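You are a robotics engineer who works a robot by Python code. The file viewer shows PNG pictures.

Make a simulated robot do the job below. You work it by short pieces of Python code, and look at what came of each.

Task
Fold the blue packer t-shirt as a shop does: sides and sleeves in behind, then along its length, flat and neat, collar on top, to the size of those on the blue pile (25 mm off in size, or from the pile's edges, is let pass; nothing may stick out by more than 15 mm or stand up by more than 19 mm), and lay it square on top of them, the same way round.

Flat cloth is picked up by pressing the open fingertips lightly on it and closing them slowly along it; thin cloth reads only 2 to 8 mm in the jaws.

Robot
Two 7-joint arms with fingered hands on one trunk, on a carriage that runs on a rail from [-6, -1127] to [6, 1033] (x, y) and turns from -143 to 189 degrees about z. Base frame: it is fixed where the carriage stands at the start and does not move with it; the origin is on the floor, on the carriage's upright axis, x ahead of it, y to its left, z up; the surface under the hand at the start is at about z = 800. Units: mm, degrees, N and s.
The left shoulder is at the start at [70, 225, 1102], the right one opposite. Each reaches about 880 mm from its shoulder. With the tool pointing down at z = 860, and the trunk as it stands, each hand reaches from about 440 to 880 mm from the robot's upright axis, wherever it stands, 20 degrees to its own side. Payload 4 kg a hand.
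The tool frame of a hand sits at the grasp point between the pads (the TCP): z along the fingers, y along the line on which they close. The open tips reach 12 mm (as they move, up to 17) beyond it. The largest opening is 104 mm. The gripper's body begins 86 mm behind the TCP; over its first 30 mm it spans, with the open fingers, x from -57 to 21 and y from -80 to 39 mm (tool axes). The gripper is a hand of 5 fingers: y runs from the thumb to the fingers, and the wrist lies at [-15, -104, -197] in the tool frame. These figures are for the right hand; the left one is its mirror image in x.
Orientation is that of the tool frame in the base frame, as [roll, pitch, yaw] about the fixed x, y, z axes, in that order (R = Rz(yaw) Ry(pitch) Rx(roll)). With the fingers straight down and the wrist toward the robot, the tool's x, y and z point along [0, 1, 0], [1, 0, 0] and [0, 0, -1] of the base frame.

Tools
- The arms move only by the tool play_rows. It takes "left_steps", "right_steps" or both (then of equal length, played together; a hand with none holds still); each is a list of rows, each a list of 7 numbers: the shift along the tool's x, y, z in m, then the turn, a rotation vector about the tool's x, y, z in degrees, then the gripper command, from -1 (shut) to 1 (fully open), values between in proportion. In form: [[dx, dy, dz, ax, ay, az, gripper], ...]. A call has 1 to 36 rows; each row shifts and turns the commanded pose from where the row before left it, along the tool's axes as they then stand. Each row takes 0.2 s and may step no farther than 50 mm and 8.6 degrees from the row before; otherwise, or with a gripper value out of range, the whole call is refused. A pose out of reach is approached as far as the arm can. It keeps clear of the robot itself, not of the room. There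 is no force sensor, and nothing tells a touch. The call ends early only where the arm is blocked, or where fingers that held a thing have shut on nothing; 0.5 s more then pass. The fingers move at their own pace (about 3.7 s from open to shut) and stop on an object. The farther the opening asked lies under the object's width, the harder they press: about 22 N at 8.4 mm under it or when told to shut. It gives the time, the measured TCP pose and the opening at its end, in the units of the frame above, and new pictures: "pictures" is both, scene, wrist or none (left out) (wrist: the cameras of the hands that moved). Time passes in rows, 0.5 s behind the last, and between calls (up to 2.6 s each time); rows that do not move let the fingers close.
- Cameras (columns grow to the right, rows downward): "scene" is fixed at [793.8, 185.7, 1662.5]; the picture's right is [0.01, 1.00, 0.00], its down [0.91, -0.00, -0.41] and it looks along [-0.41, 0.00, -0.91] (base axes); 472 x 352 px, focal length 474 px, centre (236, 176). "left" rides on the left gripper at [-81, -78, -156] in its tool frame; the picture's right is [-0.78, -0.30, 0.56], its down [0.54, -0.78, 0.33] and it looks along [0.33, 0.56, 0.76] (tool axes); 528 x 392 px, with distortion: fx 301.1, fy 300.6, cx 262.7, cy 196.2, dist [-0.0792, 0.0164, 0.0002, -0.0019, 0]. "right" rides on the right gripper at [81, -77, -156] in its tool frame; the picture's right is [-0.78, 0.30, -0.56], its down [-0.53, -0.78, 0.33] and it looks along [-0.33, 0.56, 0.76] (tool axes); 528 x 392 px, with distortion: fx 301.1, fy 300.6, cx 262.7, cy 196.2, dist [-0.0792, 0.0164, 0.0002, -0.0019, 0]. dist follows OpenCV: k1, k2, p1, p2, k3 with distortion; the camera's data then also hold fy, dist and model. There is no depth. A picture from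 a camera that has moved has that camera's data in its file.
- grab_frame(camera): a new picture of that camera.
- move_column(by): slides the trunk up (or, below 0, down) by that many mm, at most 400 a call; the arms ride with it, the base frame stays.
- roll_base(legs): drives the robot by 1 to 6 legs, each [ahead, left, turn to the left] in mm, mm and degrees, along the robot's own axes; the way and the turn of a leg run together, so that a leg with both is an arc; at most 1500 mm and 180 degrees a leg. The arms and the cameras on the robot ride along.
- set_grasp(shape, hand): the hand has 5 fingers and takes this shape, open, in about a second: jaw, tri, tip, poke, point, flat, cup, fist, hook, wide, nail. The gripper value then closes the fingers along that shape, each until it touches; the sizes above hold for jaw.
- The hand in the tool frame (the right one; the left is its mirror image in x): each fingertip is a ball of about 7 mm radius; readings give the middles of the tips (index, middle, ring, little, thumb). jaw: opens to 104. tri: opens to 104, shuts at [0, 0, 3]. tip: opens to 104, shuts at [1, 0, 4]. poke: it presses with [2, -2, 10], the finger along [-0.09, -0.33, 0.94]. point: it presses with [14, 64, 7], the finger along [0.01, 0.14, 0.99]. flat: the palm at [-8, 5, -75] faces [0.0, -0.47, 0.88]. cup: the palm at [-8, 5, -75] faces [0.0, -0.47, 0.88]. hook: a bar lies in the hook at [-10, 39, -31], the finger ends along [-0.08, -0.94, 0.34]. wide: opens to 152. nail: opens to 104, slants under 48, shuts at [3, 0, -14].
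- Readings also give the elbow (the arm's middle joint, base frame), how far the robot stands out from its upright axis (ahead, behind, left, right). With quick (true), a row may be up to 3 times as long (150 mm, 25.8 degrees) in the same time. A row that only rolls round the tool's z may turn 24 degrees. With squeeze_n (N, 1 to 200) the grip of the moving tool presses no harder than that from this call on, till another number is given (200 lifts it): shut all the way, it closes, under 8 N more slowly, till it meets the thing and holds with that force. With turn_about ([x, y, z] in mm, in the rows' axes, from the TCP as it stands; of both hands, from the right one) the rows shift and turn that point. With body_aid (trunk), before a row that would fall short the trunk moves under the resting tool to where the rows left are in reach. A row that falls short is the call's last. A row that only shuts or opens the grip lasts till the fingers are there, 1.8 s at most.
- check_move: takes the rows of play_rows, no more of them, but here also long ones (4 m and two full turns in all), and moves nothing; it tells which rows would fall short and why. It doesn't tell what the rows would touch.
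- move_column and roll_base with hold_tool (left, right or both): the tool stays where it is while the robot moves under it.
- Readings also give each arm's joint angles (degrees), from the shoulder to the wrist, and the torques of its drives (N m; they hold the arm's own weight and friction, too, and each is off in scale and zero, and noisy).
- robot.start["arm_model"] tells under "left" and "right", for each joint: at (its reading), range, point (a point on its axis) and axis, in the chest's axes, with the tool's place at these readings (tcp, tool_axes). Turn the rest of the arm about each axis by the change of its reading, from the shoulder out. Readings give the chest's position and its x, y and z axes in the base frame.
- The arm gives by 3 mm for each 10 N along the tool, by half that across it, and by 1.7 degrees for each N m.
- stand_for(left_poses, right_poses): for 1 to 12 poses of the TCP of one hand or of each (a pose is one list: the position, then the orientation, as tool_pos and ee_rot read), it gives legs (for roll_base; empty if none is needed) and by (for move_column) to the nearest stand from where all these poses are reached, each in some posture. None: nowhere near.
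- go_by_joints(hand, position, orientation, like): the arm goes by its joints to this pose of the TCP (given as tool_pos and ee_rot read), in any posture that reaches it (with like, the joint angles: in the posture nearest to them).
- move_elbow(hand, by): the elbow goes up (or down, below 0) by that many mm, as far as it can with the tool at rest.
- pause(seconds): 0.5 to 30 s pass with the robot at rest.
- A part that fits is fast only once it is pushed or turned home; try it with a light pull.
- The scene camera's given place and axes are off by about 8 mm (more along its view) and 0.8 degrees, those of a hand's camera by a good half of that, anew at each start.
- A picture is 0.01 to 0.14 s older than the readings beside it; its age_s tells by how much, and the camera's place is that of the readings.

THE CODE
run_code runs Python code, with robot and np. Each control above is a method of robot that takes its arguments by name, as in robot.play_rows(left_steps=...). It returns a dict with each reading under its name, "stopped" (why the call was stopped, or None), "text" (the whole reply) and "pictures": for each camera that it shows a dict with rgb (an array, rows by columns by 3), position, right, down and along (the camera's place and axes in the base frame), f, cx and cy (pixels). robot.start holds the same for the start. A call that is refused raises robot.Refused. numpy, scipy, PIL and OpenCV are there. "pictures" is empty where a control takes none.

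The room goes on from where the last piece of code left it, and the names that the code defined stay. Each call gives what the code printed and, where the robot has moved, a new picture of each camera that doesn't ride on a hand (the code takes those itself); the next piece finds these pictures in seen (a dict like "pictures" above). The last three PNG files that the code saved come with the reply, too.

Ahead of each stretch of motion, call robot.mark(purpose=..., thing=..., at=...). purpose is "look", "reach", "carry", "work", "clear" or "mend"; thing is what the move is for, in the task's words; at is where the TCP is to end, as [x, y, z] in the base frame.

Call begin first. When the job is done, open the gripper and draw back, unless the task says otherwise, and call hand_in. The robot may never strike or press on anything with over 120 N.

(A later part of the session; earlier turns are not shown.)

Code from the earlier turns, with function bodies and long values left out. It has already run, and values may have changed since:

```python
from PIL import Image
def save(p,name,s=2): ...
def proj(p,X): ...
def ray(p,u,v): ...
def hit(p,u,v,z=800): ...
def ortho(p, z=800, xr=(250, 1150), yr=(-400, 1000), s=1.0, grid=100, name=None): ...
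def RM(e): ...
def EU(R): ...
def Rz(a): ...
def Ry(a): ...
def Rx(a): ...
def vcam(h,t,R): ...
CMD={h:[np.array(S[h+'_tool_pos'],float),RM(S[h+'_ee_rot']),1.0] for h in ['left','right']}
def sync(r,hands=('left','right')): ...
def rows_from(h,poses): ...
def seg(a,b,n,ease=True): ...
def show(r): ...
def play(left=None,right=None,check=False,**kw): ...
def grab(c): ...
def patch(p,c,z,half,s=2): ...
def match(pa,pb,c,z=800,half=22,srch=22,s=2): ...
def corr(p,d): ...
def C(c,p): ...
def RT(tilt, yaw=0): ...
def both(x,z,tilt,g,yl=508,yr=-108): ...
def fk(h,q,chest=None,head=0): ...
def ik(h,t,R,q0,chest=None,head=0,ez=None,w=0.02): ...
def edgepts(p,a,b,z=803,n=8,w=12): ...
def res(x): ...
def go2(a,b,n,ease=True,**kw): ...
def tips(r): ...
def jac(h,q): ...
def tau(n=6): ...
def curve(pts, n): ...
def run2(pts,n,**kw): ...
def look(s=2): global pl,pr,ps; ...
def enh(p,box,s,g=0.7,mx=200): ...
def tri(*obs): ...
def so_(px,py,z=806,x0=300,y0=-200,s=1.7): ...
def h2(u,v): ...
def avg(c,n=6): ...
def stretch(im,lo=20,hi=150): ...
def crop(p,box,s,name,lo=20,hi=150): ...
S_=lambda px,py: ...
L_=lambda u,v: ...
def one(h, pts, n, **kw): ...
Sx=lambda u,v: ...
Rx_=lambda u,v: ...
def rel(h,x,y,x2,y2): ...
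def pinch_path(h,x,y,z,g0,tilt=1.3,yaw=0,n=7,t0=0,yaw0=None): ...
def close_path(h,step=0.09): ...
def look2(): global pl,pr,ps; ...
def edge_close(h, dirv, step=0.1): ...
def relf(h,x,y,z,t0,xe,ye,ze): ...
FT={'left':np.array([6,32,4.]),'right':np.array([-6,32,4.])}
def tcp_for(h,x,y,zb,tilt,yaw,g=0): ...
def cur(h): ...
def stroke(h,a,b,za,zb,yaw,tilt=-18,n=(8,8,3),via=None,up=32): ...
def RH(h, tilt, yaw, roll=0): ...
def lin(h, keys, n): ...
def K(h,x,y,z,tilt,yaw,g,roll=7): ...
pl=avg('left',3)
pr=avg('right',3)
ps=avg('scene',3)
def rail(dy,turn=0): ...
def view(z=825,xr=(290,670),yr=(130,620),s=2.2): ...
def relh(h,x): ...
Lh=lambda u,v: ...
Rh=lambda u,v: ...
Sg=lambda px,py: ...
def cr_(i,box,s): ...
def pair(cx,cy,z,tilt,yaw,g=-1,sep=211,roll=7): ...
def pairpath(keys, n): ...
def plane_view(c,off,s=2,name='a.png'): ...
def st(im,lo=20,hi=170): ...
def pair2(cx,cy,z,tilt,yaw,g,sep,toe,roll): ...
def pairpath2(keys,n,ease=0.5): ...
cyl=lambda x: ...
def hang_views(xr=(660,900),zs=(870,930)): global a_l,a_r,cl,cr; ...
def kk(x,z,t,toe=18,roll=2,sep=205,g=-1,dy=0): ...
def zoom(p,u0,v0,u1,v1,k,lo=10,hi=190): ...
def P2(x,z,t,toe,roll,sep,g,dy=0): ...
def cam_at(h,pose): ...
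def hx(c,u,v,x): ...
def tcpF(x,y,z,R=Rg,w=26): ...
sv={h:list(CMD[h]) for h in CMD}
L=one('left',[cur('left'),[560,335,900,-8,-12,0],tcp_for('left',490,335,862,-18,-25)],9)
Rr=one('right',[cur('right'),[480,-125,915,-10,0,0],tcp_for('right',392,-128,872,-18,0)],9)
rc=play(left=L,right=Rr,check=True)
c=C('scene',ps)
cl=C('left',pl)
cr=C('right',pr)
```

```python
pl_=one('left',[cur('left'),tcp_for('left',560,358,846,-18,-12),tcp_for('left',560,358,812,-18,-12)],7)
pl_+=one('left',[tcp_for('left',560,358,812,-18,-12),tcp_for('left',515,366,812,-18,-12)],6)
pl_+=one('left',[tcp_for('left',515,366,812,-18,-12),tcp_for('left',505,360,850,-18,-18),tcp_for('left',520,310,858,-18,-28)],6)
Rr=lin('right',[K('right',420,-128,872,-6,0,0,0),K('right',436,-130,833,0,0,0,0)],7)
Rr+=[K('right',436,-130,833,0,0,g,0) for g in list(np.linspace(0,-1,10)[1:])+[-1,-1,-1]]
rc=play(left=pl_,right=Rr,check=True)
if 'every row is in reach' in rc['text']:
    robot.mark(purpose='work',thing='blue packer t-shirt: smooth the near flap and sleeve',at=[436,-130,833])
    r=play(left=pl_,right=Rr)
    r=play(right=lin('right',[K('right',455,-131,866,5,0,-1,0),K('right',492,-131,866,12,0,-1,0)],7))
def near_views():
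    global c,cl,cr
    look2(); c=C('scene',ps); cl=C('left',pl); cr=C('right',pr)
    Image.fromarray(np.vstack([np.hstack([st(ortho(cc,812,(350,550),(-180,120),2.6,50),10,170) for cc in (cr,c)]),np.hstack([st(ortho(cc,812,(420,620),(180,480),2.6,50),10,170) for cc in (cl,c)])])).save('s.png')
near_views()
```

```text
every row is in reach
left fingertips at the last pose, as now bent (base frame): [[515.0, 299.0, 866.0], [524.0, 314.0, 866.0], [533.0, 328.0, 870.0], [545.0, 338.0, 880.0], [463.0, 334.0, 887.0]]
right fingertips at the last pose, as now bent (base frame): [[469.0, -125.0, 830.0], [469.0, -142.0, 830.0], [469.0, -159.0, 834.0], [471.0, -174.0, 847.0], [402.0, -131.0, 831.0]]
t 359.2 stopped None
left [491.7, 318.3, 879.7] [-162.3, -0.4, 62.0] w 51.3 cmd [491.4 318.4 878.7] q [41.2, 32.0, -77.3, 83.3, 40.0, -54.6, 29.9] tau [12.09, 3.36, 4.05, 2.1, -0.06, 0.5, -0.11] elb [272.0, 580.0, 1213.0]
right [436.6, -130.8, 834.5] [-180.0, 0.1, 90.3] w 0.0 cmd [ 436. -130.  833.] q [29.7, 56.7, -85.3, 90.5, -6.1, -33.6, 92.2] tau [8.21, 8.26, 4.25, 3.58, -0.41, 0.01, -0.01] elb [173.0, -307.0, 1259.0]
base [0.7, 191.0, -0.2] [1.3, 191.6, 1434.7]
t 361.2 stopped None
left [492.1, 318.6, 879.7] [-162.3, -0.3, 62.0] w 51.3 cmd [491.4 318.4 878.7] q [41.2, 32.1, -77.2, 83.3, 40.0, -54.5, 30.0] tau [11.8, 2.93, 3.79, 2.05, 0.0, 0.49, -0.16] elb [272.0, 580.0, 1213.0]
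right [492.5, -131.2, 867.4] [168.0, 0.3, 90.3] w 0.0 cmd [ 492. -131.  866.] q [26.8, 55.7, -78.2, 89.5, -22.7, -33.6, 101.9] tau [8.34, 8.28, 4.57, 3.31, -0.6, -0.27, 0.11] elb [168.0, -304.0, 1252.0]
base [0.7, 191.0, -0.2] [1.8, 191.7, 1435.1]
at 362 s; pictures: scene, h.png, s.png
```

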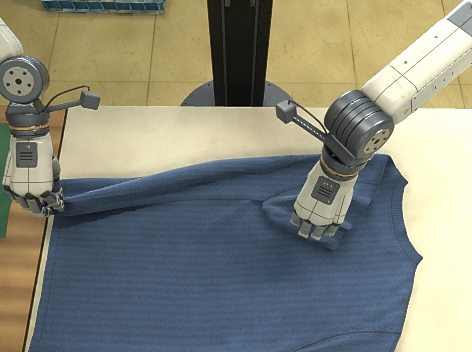

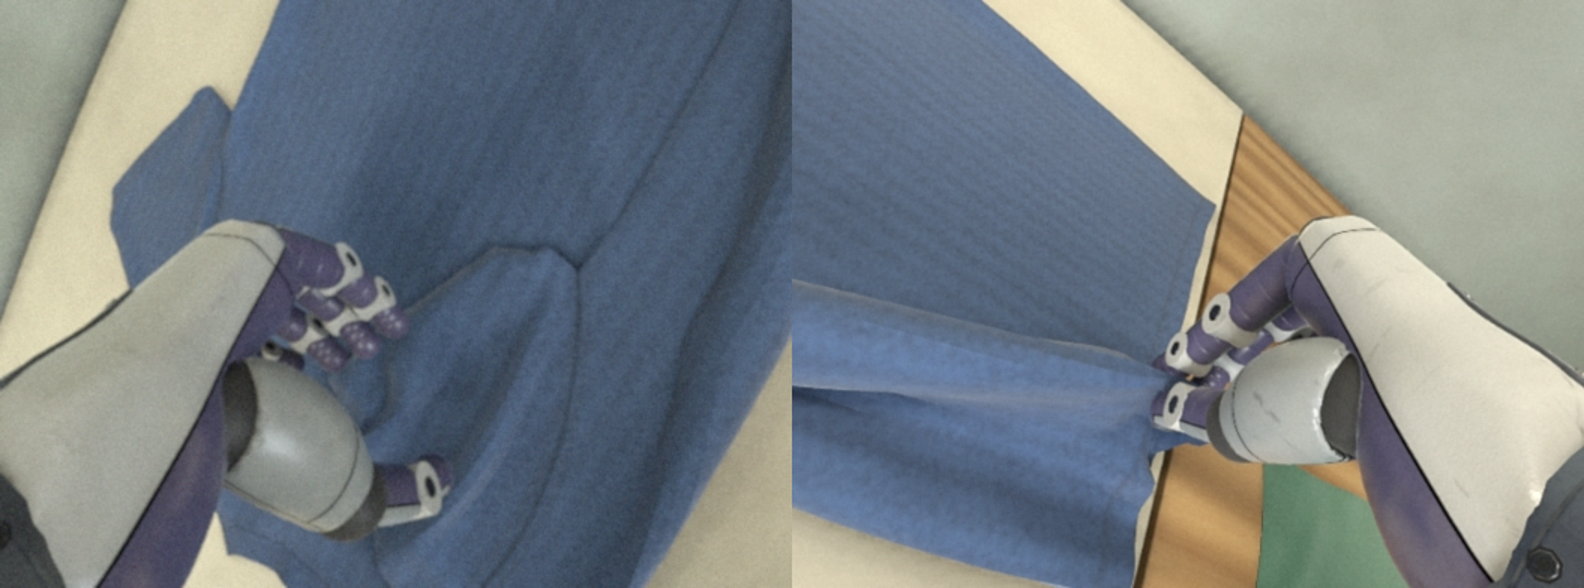

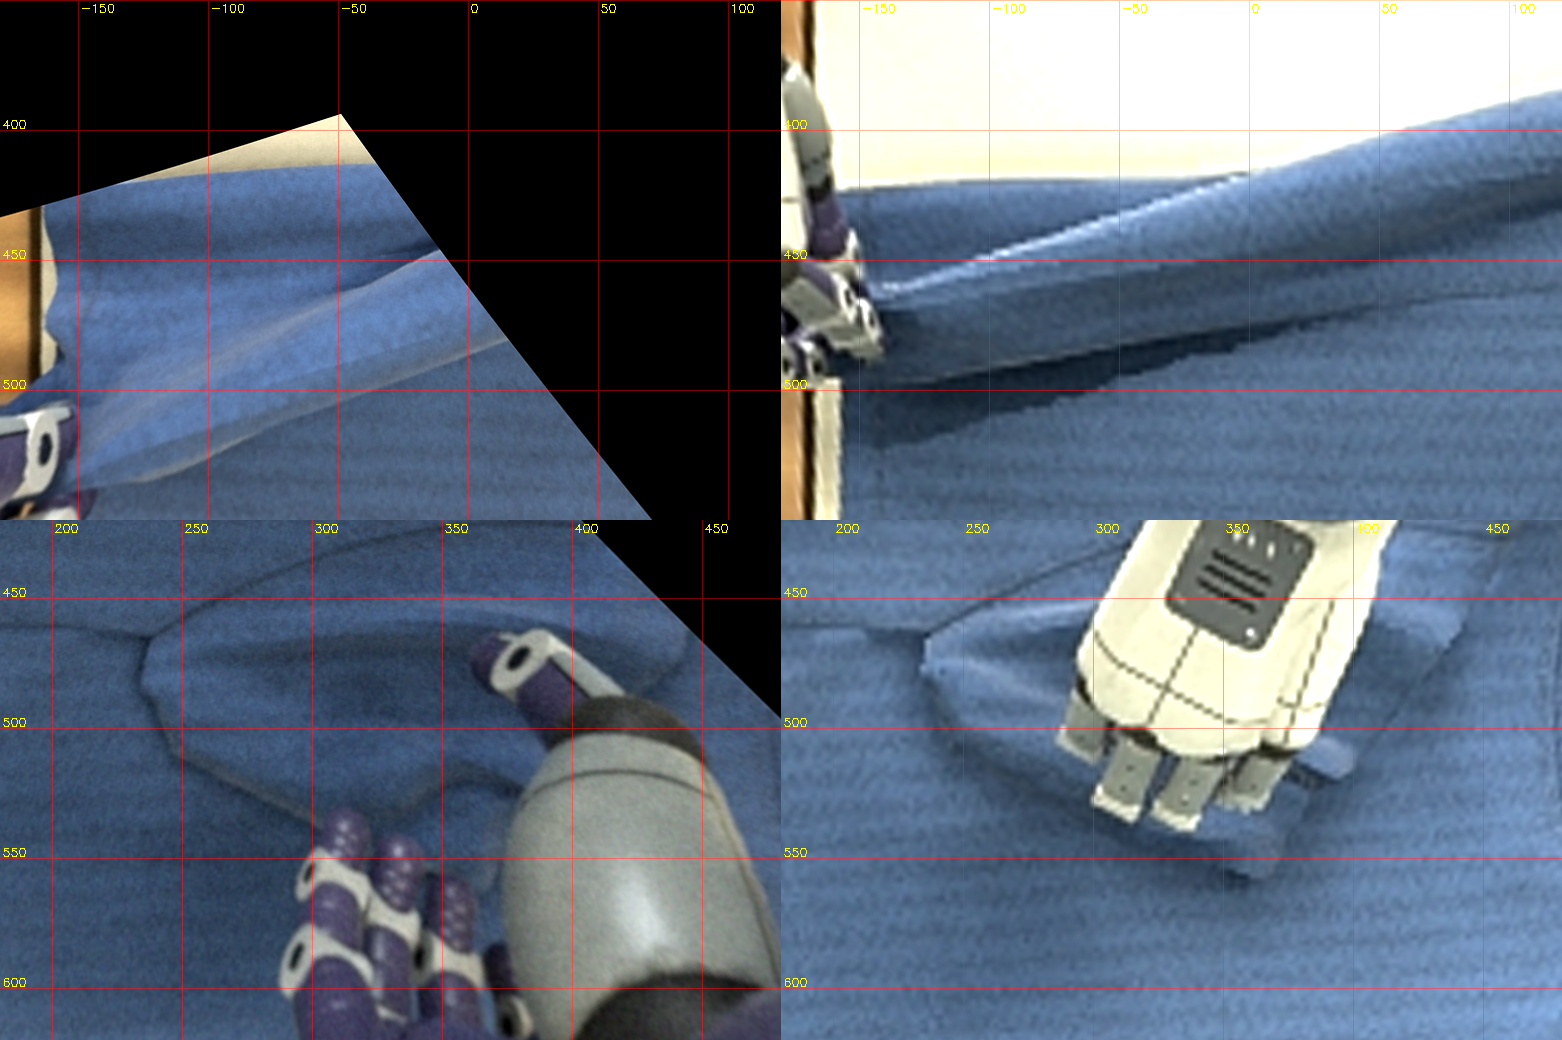

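```python
Rr=lin('right',[K('right',488,-131,846,10,0,-1,0),K('right',468,-131,833,5,0,-1,0),K('right',442,-131,826,0,0,-1,0)],9)
Rr+=[K('right',x,-131,z,t,0,g,0) for x,z,t,g in [(440,826,-2,-0.85),(437,827,-4,-0.72),(434,828,-6,-0.6),(431,829,-8,-0.48),(428,830,-10,-0.36),(424,832,-12,-0.24),(418,838,-14,-0.12),(412,850,-16,0),(408,865,-18,0),(405,875,-18,0),(404,880,-18,0)]]
pl_=one('left',[cur('left'),tcp_for('left',440,342,848,-18,-8),tcp_for('left',428,345,815,-18,0)],7)
pl_+=one('left',[tcp_for('left',428,345,815,-18,0),tcp_for('left',590,362,813,-18,0)],9)
pl_+=one('left',[tcp_for('left',590,362,813,-18,0),tcp_for('left',615,375,850,-15,0),tcp_for('left',650,400,880,-10,0)],4)
print(len(pl_),len(Rr))
rc=play(left=pl_,right=Rr,check=True)
if 'every row is in reach' in rc['text']:
    robot.mark(purpose='work',thing='blue packer t-shirt: smooth the near flap and sleeve',at=[442,-131,826])
    r=play(left=pl_,right=Rr)
near_views()
```

```text
20 20
every row is in reach
left fingertips at the last pose, as now bent (base frame): [[651.0, 387.0, 889.0], [652.0, 404.0, 889.0], [652.0, 421.0, 893.0], [657.0, 436.0, 904.0], [587.0, 394.0, 901.0]]
right fingertips at the last pose, as now bent (base frame): [[408.0, -125.0, 875.0], [409.0, -144.0, 875.0], [404.0, -160.0, 880.0], [410.0, -175.0, 892.0], [393.0, -132.0, 880.0]]
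t 366.3 stopped None
left [619.7, 393.8, 898.9] [-170.1, 0.0, 89.7] w 51.3 cmd [619.2 394.  896.5] q [44.5, 28.9, -67.7, 65.1, 35.9, -50.5, 43.2] tau [14.92, 4.98, 3.68, 2.19, -0.06, 0.42, -0.09] elb [293.0, 564.0, 1221.0]
right [404.5, -131.9, 881.3] [-162.4, 0.3, 90.2] w 50.1 cmd [ 404. -131.  880.] q [48.6, 61.5, -99.5, 99.2, 33.1, -40.7, 68.1] tau [10.29, 7.54, 4.92, 3.52, -0.1, 0.09, -0.03] elb [203.0, -323.0, 1313.0]
base [0.7, 191.0, -0.2] [1.4, 191.5, 1434.4]
at 366 s; pictures: scene, h.png, s.png
```

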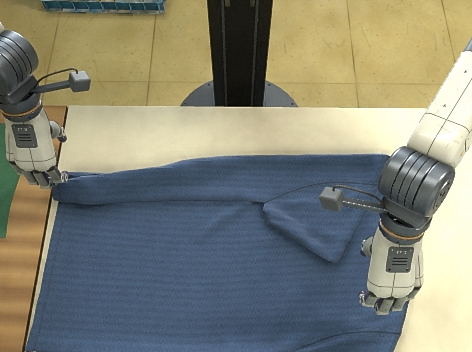

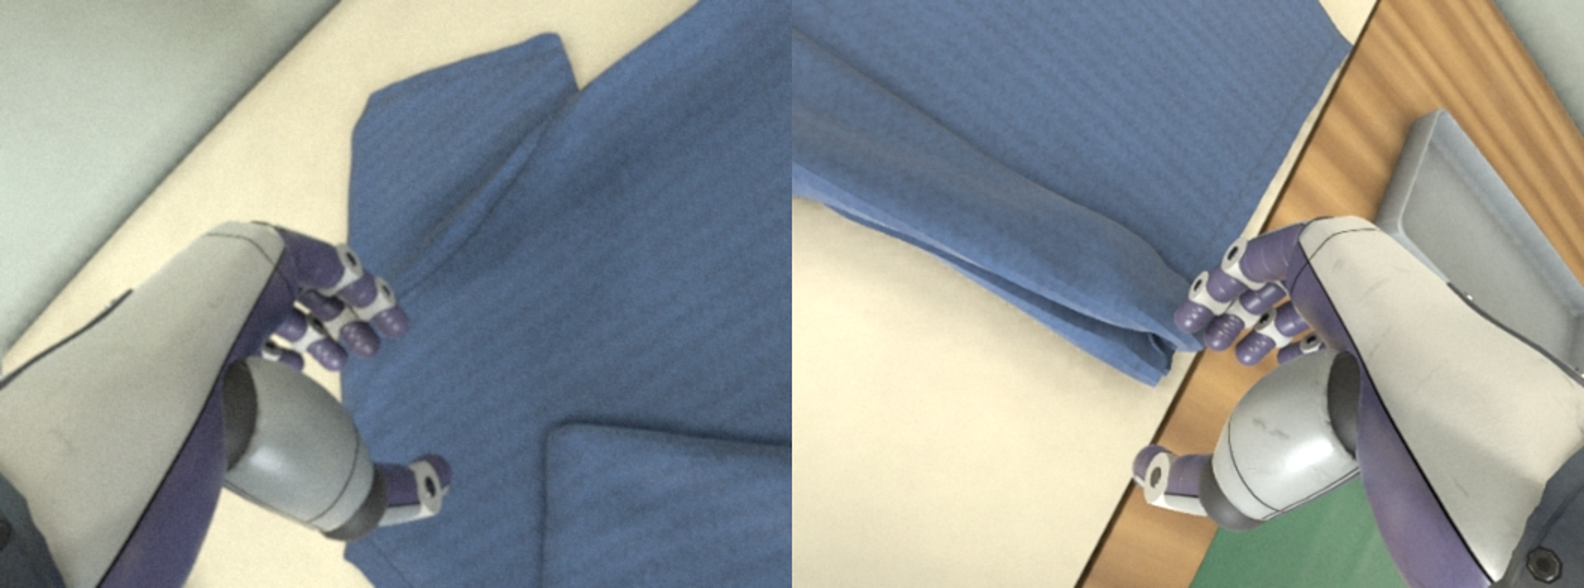

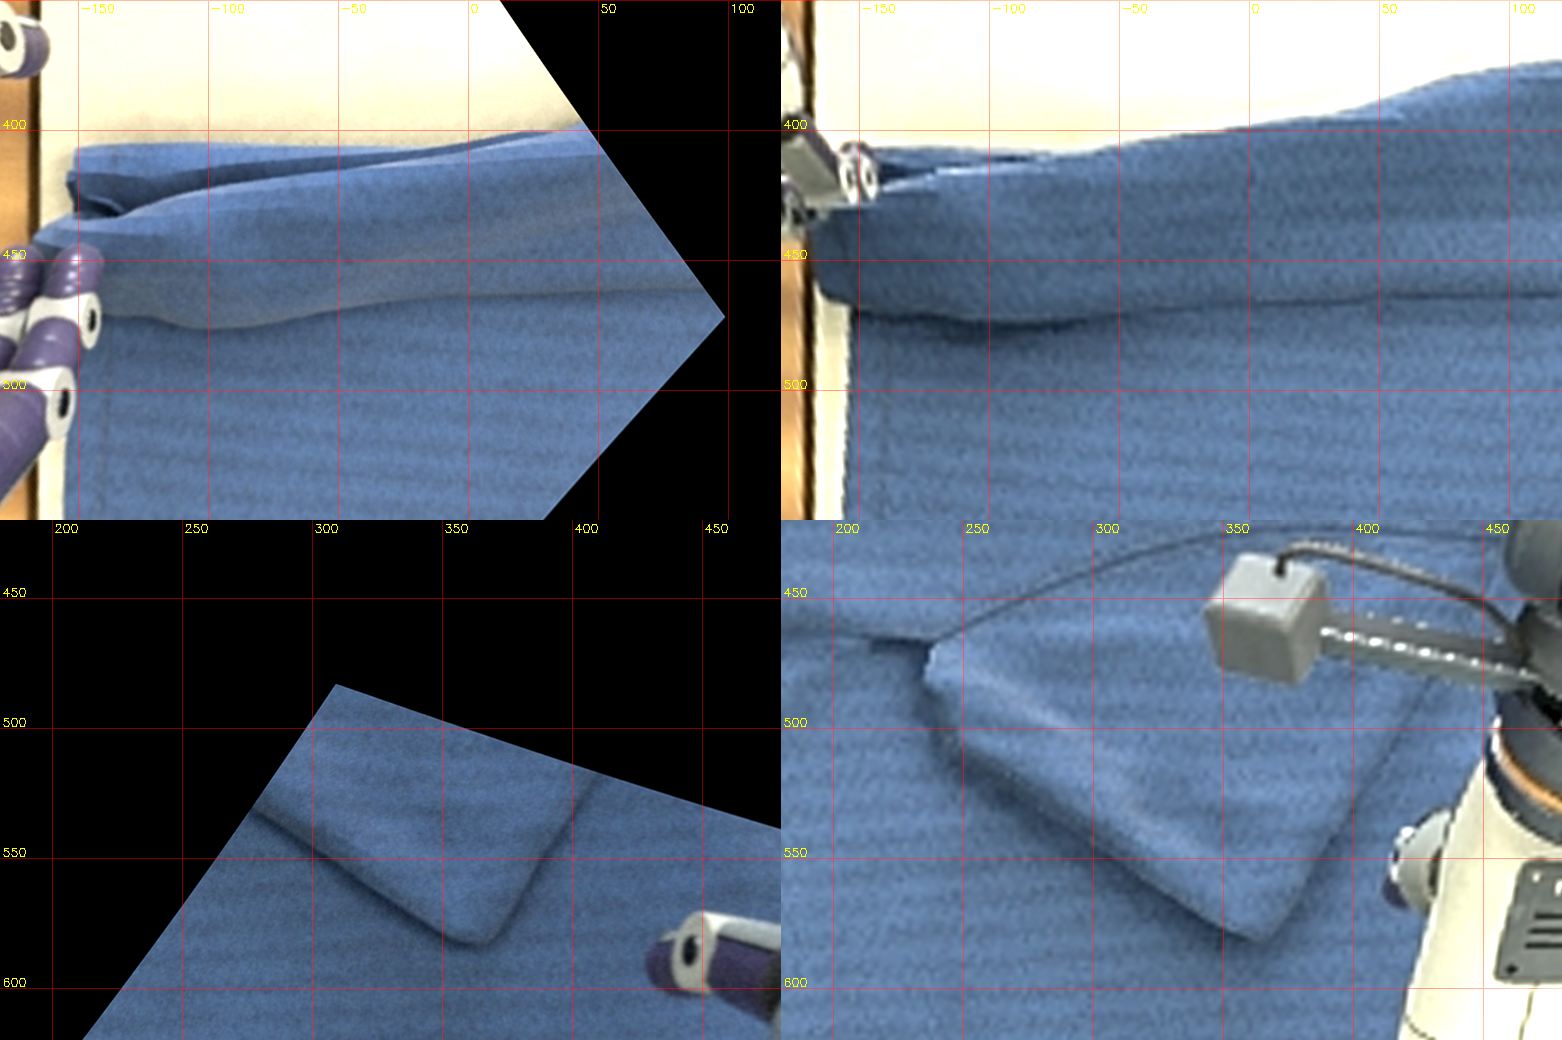

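```python
g2=40/52-1
Rr=lin('right',[K('right',432,-128,858,-5,0,g2,0),K('right',443,-127,830,0,0,g2,0)],6)
Rr+=[K('right',443,-127,830,0,0,g,0) for g in list(np.linspace(g2,-1,8)[1:])+[-1,-1,-1]]
robot.mark(purpose='mend',thing='blue packer t-shirt: near flap at the hem',at=[315,-128,868])
r=play(right=Rr)
Rr=lin('right',[K('right',430,-127,880,3,0,-1,0),K('right',385,-127,925,5,0,-1,0),K('right',335,-127,900,8,0,-1,0),K('right',315,-127,868,8,0,-1,0)],14)
rc=play(right=Rr,check=True)
if 'every row is in reach' in rc['text']: r=play(right=Rr)
look2(); c=C('scene',ps); Image.fromarray(st(ortho(c,808,(240,760),(-220,620),2,50),10,170)).save('s.png')
```

```text
t 371.1 stopped None
left [619.7, 393.8, 898.9] [-170.1, 0.1, 89.7] w 51.3 cmd [619.2 394.  896.5] q [44.5, 28.9, -67.7, 65.1, 36.0, -50.4, 43.2] tau [14.42, 4.4, 3.74, 1.97, -0.11, 0.46, -0.13] elb [292.0, 564.0, 1221.0]
right [443.5, -127.9, 831.7] [179.8, 0.0, 90.2] w 10.6 cmd [ 443. -127.  830.] q [32.7, 55.6, -89.0, 89.1, -6.8, -33.4, 94.8] tau [8.78, 8.22, 3.74, 3.25, -0.4, -0.11, -0.02] elb [183.0, -303.0, 1259.0]
base [0.7, 191.0, -0.2] [1.4, 191.6, 1434.7]
every row is in reach
right fingertips at the last pose, as now bent (base frame): [[329.0, -122.0, 867.0], [329.0, -139.0, 868.0], [324.0, -156.0, 870.0], [325.0, -171.0, 883.0], [313.0, -126.0, 870.0]]
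t 374.4 stopped None
left [619.8, 393.8, 898.8] [-170.1, 0.1, 89.7] w 51.3 cmd [619.2 394.  896.5] q [44.5, 28.9, -67.7, 65.2, 36.0, -50.4, 43.2] tau [14.33, 4.11, 3.78, 1.91, -0.12, 0.46, -0.13] elb [292.0, 564.0, 1221.0]
right [315.6, -127.5, 869.2] [171.9, 0.3, 90.1] w 10.1 cmd [ 315. -127.  868.] q [15.4, 67.4, -88.7, 109.2, -39.4, -48.9, 117.4] tau [4.16, 10.59, 2.06, 4.7, -0.43, -0.39, -0.07] elb [109.9, -340.0, 1291.0]
base [0.7, 191.0, -0.2] [1.6, 191.6, 1434.3]
at 375 s; pictures: scene, h.png, s.png
```

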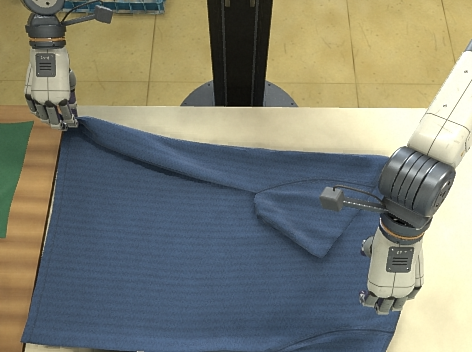

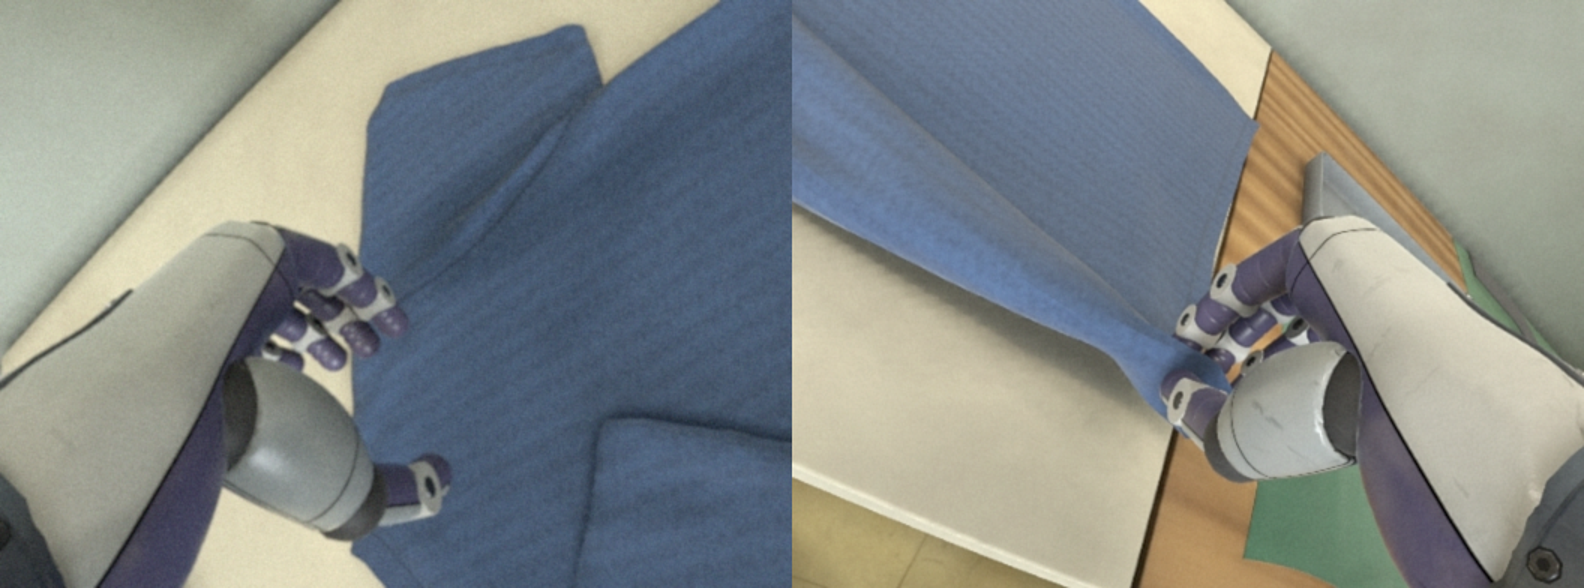

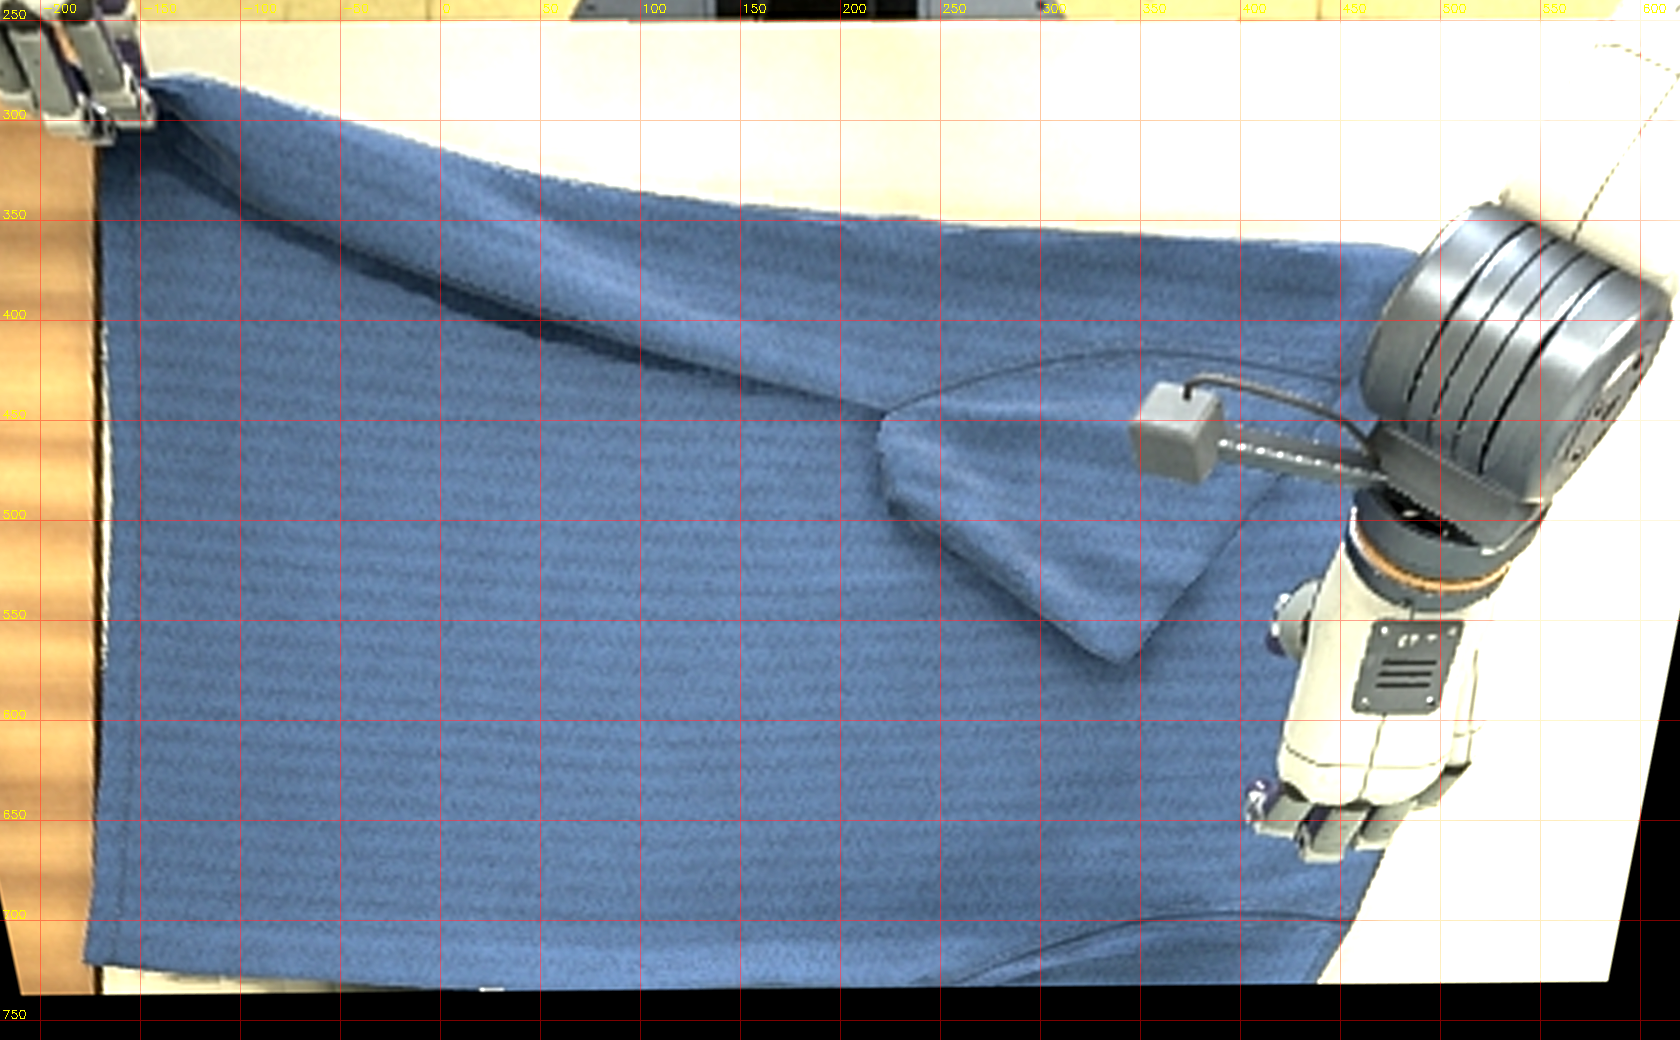

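```python
Rr=lin('right',[K('right',352,-133,872,12,0,-1,0),K('right',395,-138,862,22,0,-1,0),K('right',416,-140,845,28,0,-1,0),K('right',408,-140,828,26,0,-1,0)],13)
robot.mark(purpose='work',thing='blue packer t-shirt: fold the near side in at the hem',at=[408,-140,828])
rc=play(right=Rr,check=True)
if 'every row is in reach' in rc['text']: r=play(right=Rr)
near_views()
```

```text
every row is in reach
right fingertips at the last pose, as now bent (base frame): [[422.0, -135.0, 832.0], [421.0, -152.0, 833.0], [416.0, -169.0, 833.0], [412.0, -184.0, 845.0], [406.0, -139.0, 830.0]]
t 377.8 stopped None
left [619.7, 393.8, 898.9] [-170.1, 0.1, 89.7] w 51.3 cmd [619.2 394.  896.5] q [44.5, 28.9, -67.7, 65.0, 36.0, -50.3, 43.2] tau [14.45, 4.5, 3.81, 2.01, -0.11, 0.45, -0.11] elb [292.0, 564.0, 1222.0]
right [408.3, -141.0, 829.7] [153.8, 0.2, 90.2] w 10.1 cmd [ 408. -140.  828.] q [14.7, 54.6, -84.7, 84.7, -65.1, -50.1, 139.3] tau [5.19, 9.19, 2.65, 3.36, -0.57, -0.86, 0.04] elb [126.0, -299.0, 1229.0]
base [0.7, 191.0, -0.2] [1.4, 191.6, 1435.2]
at 378 s; pictures: scene, h.png, s.png
```

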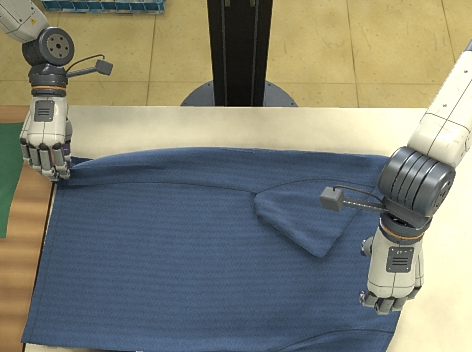

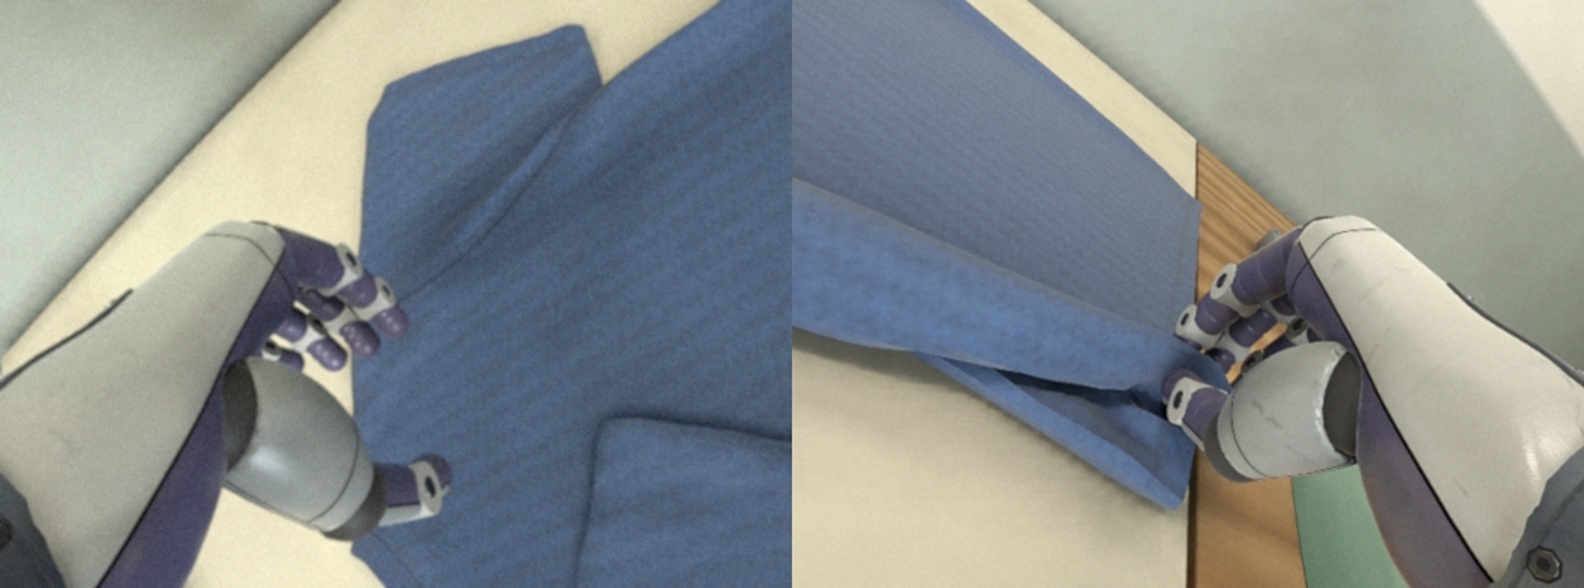

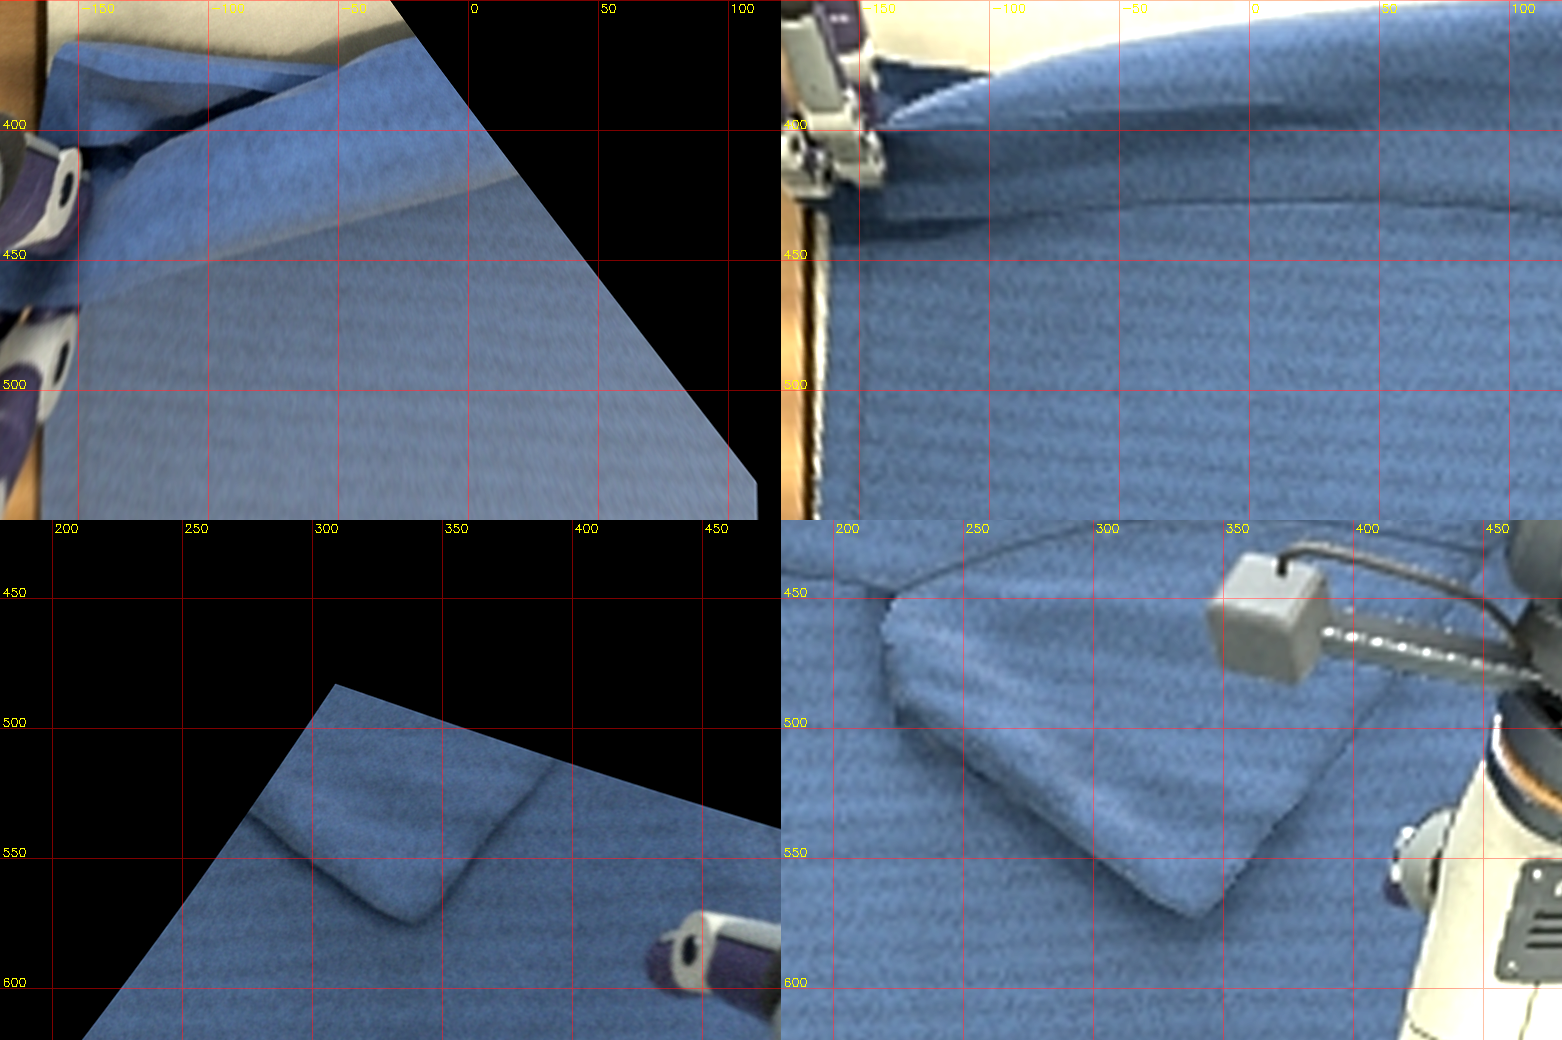

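```python
Rr=[K('right',x,-140,z,t,0,g,0) for x,z,t,g in [(407,829,25,-0.8),(406,832,23,-0.66),(405,838,20,-0.52),(405,848,16,-0.4),(407,860,10,-0.3),(412,872,4,-0.3),(418,880,-3,-0.3),(424,884,-10,-0.3)]]
robot.mark(purpose='mend',thing='blue packer t-shirt: near flap at the hem',at=[424,-140,884])
r=play(right=Rr)
look2(); c_r=avg('right',4); cr=C('right',c_r); c=C('scene',avg('scene',4)); print(np.round(cr['position']))
Image.fromarray(np.vstack([np.hstack([st(ortho(cc,z,(330,480),(-190,20),3.8,25),10,170) for cc in (cr,c)]) for z in (810,825)])).save('s.png')
```

```text
t 380.0 stopped None
left [619.9, 393.9, 898.7] [-170.1, 0.1, 89.7] w 51.3 cmd [619.2 394.  896.5] q [44.5, 28.9, -67.7, 65.2, 36.0, -50.5, 43.2] tau [14.6, 4.78, 3.76, 1.78, -0.1, 0.51, -0.15] elb [293.0, 564.0, 1221.0]
right [424.7, -140.5, 886.2] [-170.3, 0.3, 90.4] w 35.2 cmd [ 424. -140.  884.] q [47.1, 63.1, -98.9, 99.8, 19.7, -37.3, 77.7] tau [8.9, 6.66, 4.63, 2.73, -0.27, 0.21, -0.04] elb [194.0, -328.0, 1315.0]
base [0.7, 191.0, -0.2] [1.8, 191.8, 1434.2]
[ 377.  -59. 1054.]
at 380 s; pictures: scene, h.png, s.png
```

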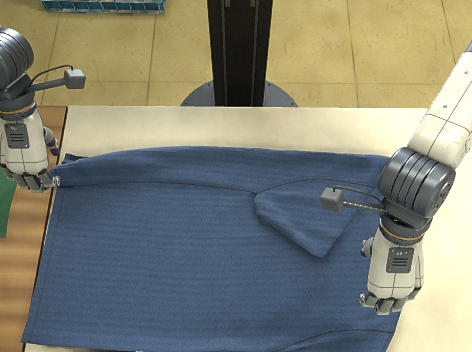

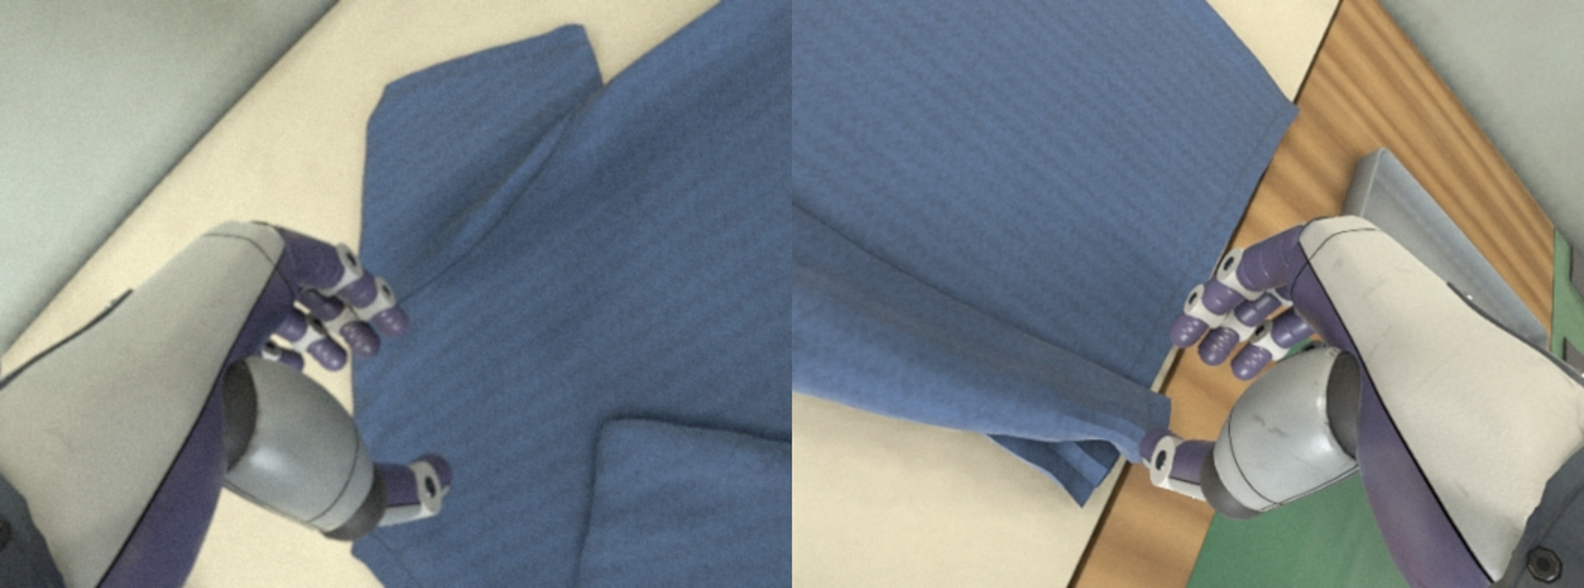

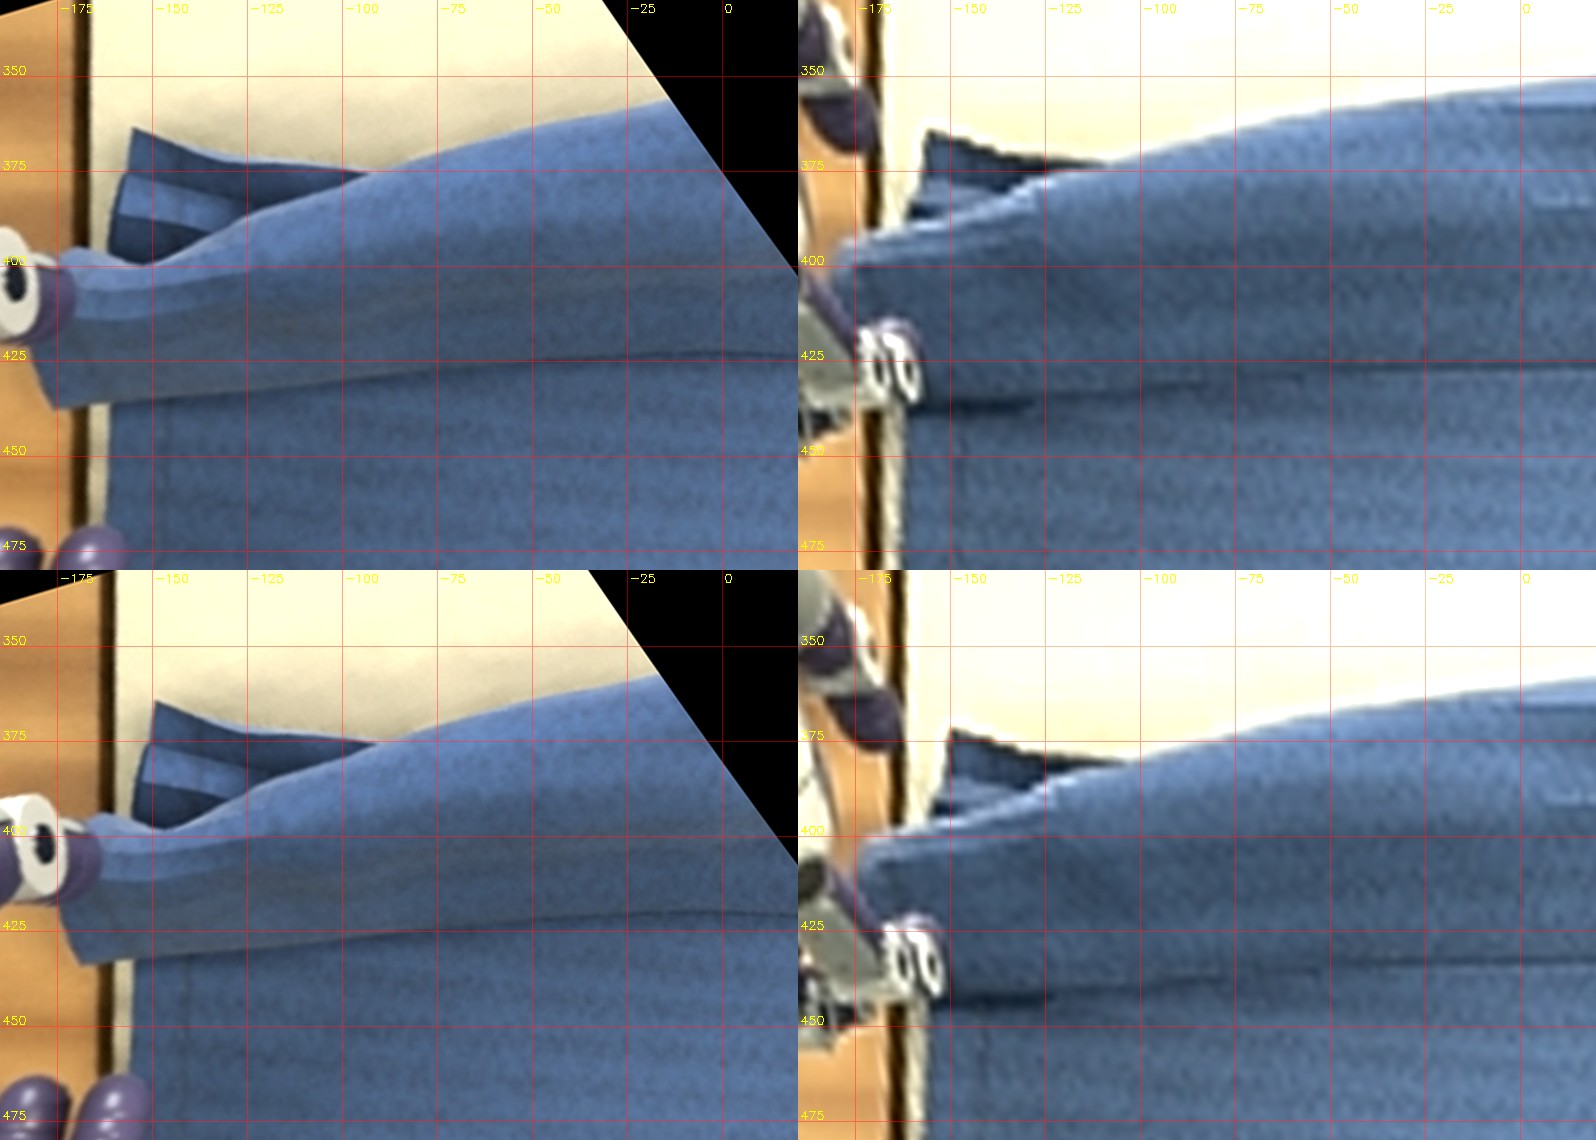

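```python
p=one('right',[cur('right'),tcp_for('right',385,-140,845,-18,0),tcp_for('right',378,-140,813,-18,0)],6)
p+=one('right',[tcp_for('right',378,-140,813,-18,0),tcp_for('right',500,-136,812,-18,0)],10)
p+=one('right',[tcp_for('right',500,-136,812,-18,0),tcp_for('right',505,-138,845,-18,0),tcp_for('right',490,-140,875,-15,0)],4)
rc=play(right=p,check=True)
if 'every row is in reach' in rc['text']:
    robot.mark(purpose='work',thing='blue packer t-shirt: smooth the near flap at the hem',at=[float(v) for v in p[15][0]])
    r=play(right=p)
look2(); c=C('scene',ps); Image.fromarray(st(ortho(c,808,(280,760),(-220,620),2,50),10,170)).save('s.png')
```

```text
every row is in reach
right fingertips at the last pose, as now bent (base frame): [[483.0, -128.0, 886.0], [483.0, -145.0, 886.0], [484.0, -162.0, 890.0], [490.0, -177.0, 900.0], [434.0, -136.0, 900.0]]
t 384.6 stopped None
left [619.6, 393.8, 899.0] [-170.1, 0.1, 89.7] w 51.3 cmd [619.2 394.  896.5] q [44.5, 28.9, -67.7, 65.0, 36.0, -50.4, 43.2] tau [14.46, 4.24, 3.75, 1.92, -0.15, 0.45, -0.09] elb [292.0, 564.0, 1222.0]
right [460.1, -134.9, 896.5] [-165.2, 0.4, 90.3] w 51.1 cmd [ 460.1 -134.   894.1] q [56.7, 58.3, -103.9, 93.8, 37.9, -38.3, 65.9] tau [12.05, 5.1, 4.63, 2.38, -0.17, 0.3, -0.02] elb [231.0, -312.9, 1324.0]
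base [0.7, 191.0, -0.2] [1.4, 191.5, 1434.9]
at 385 s; pictures: scene, h.png, s.png
```

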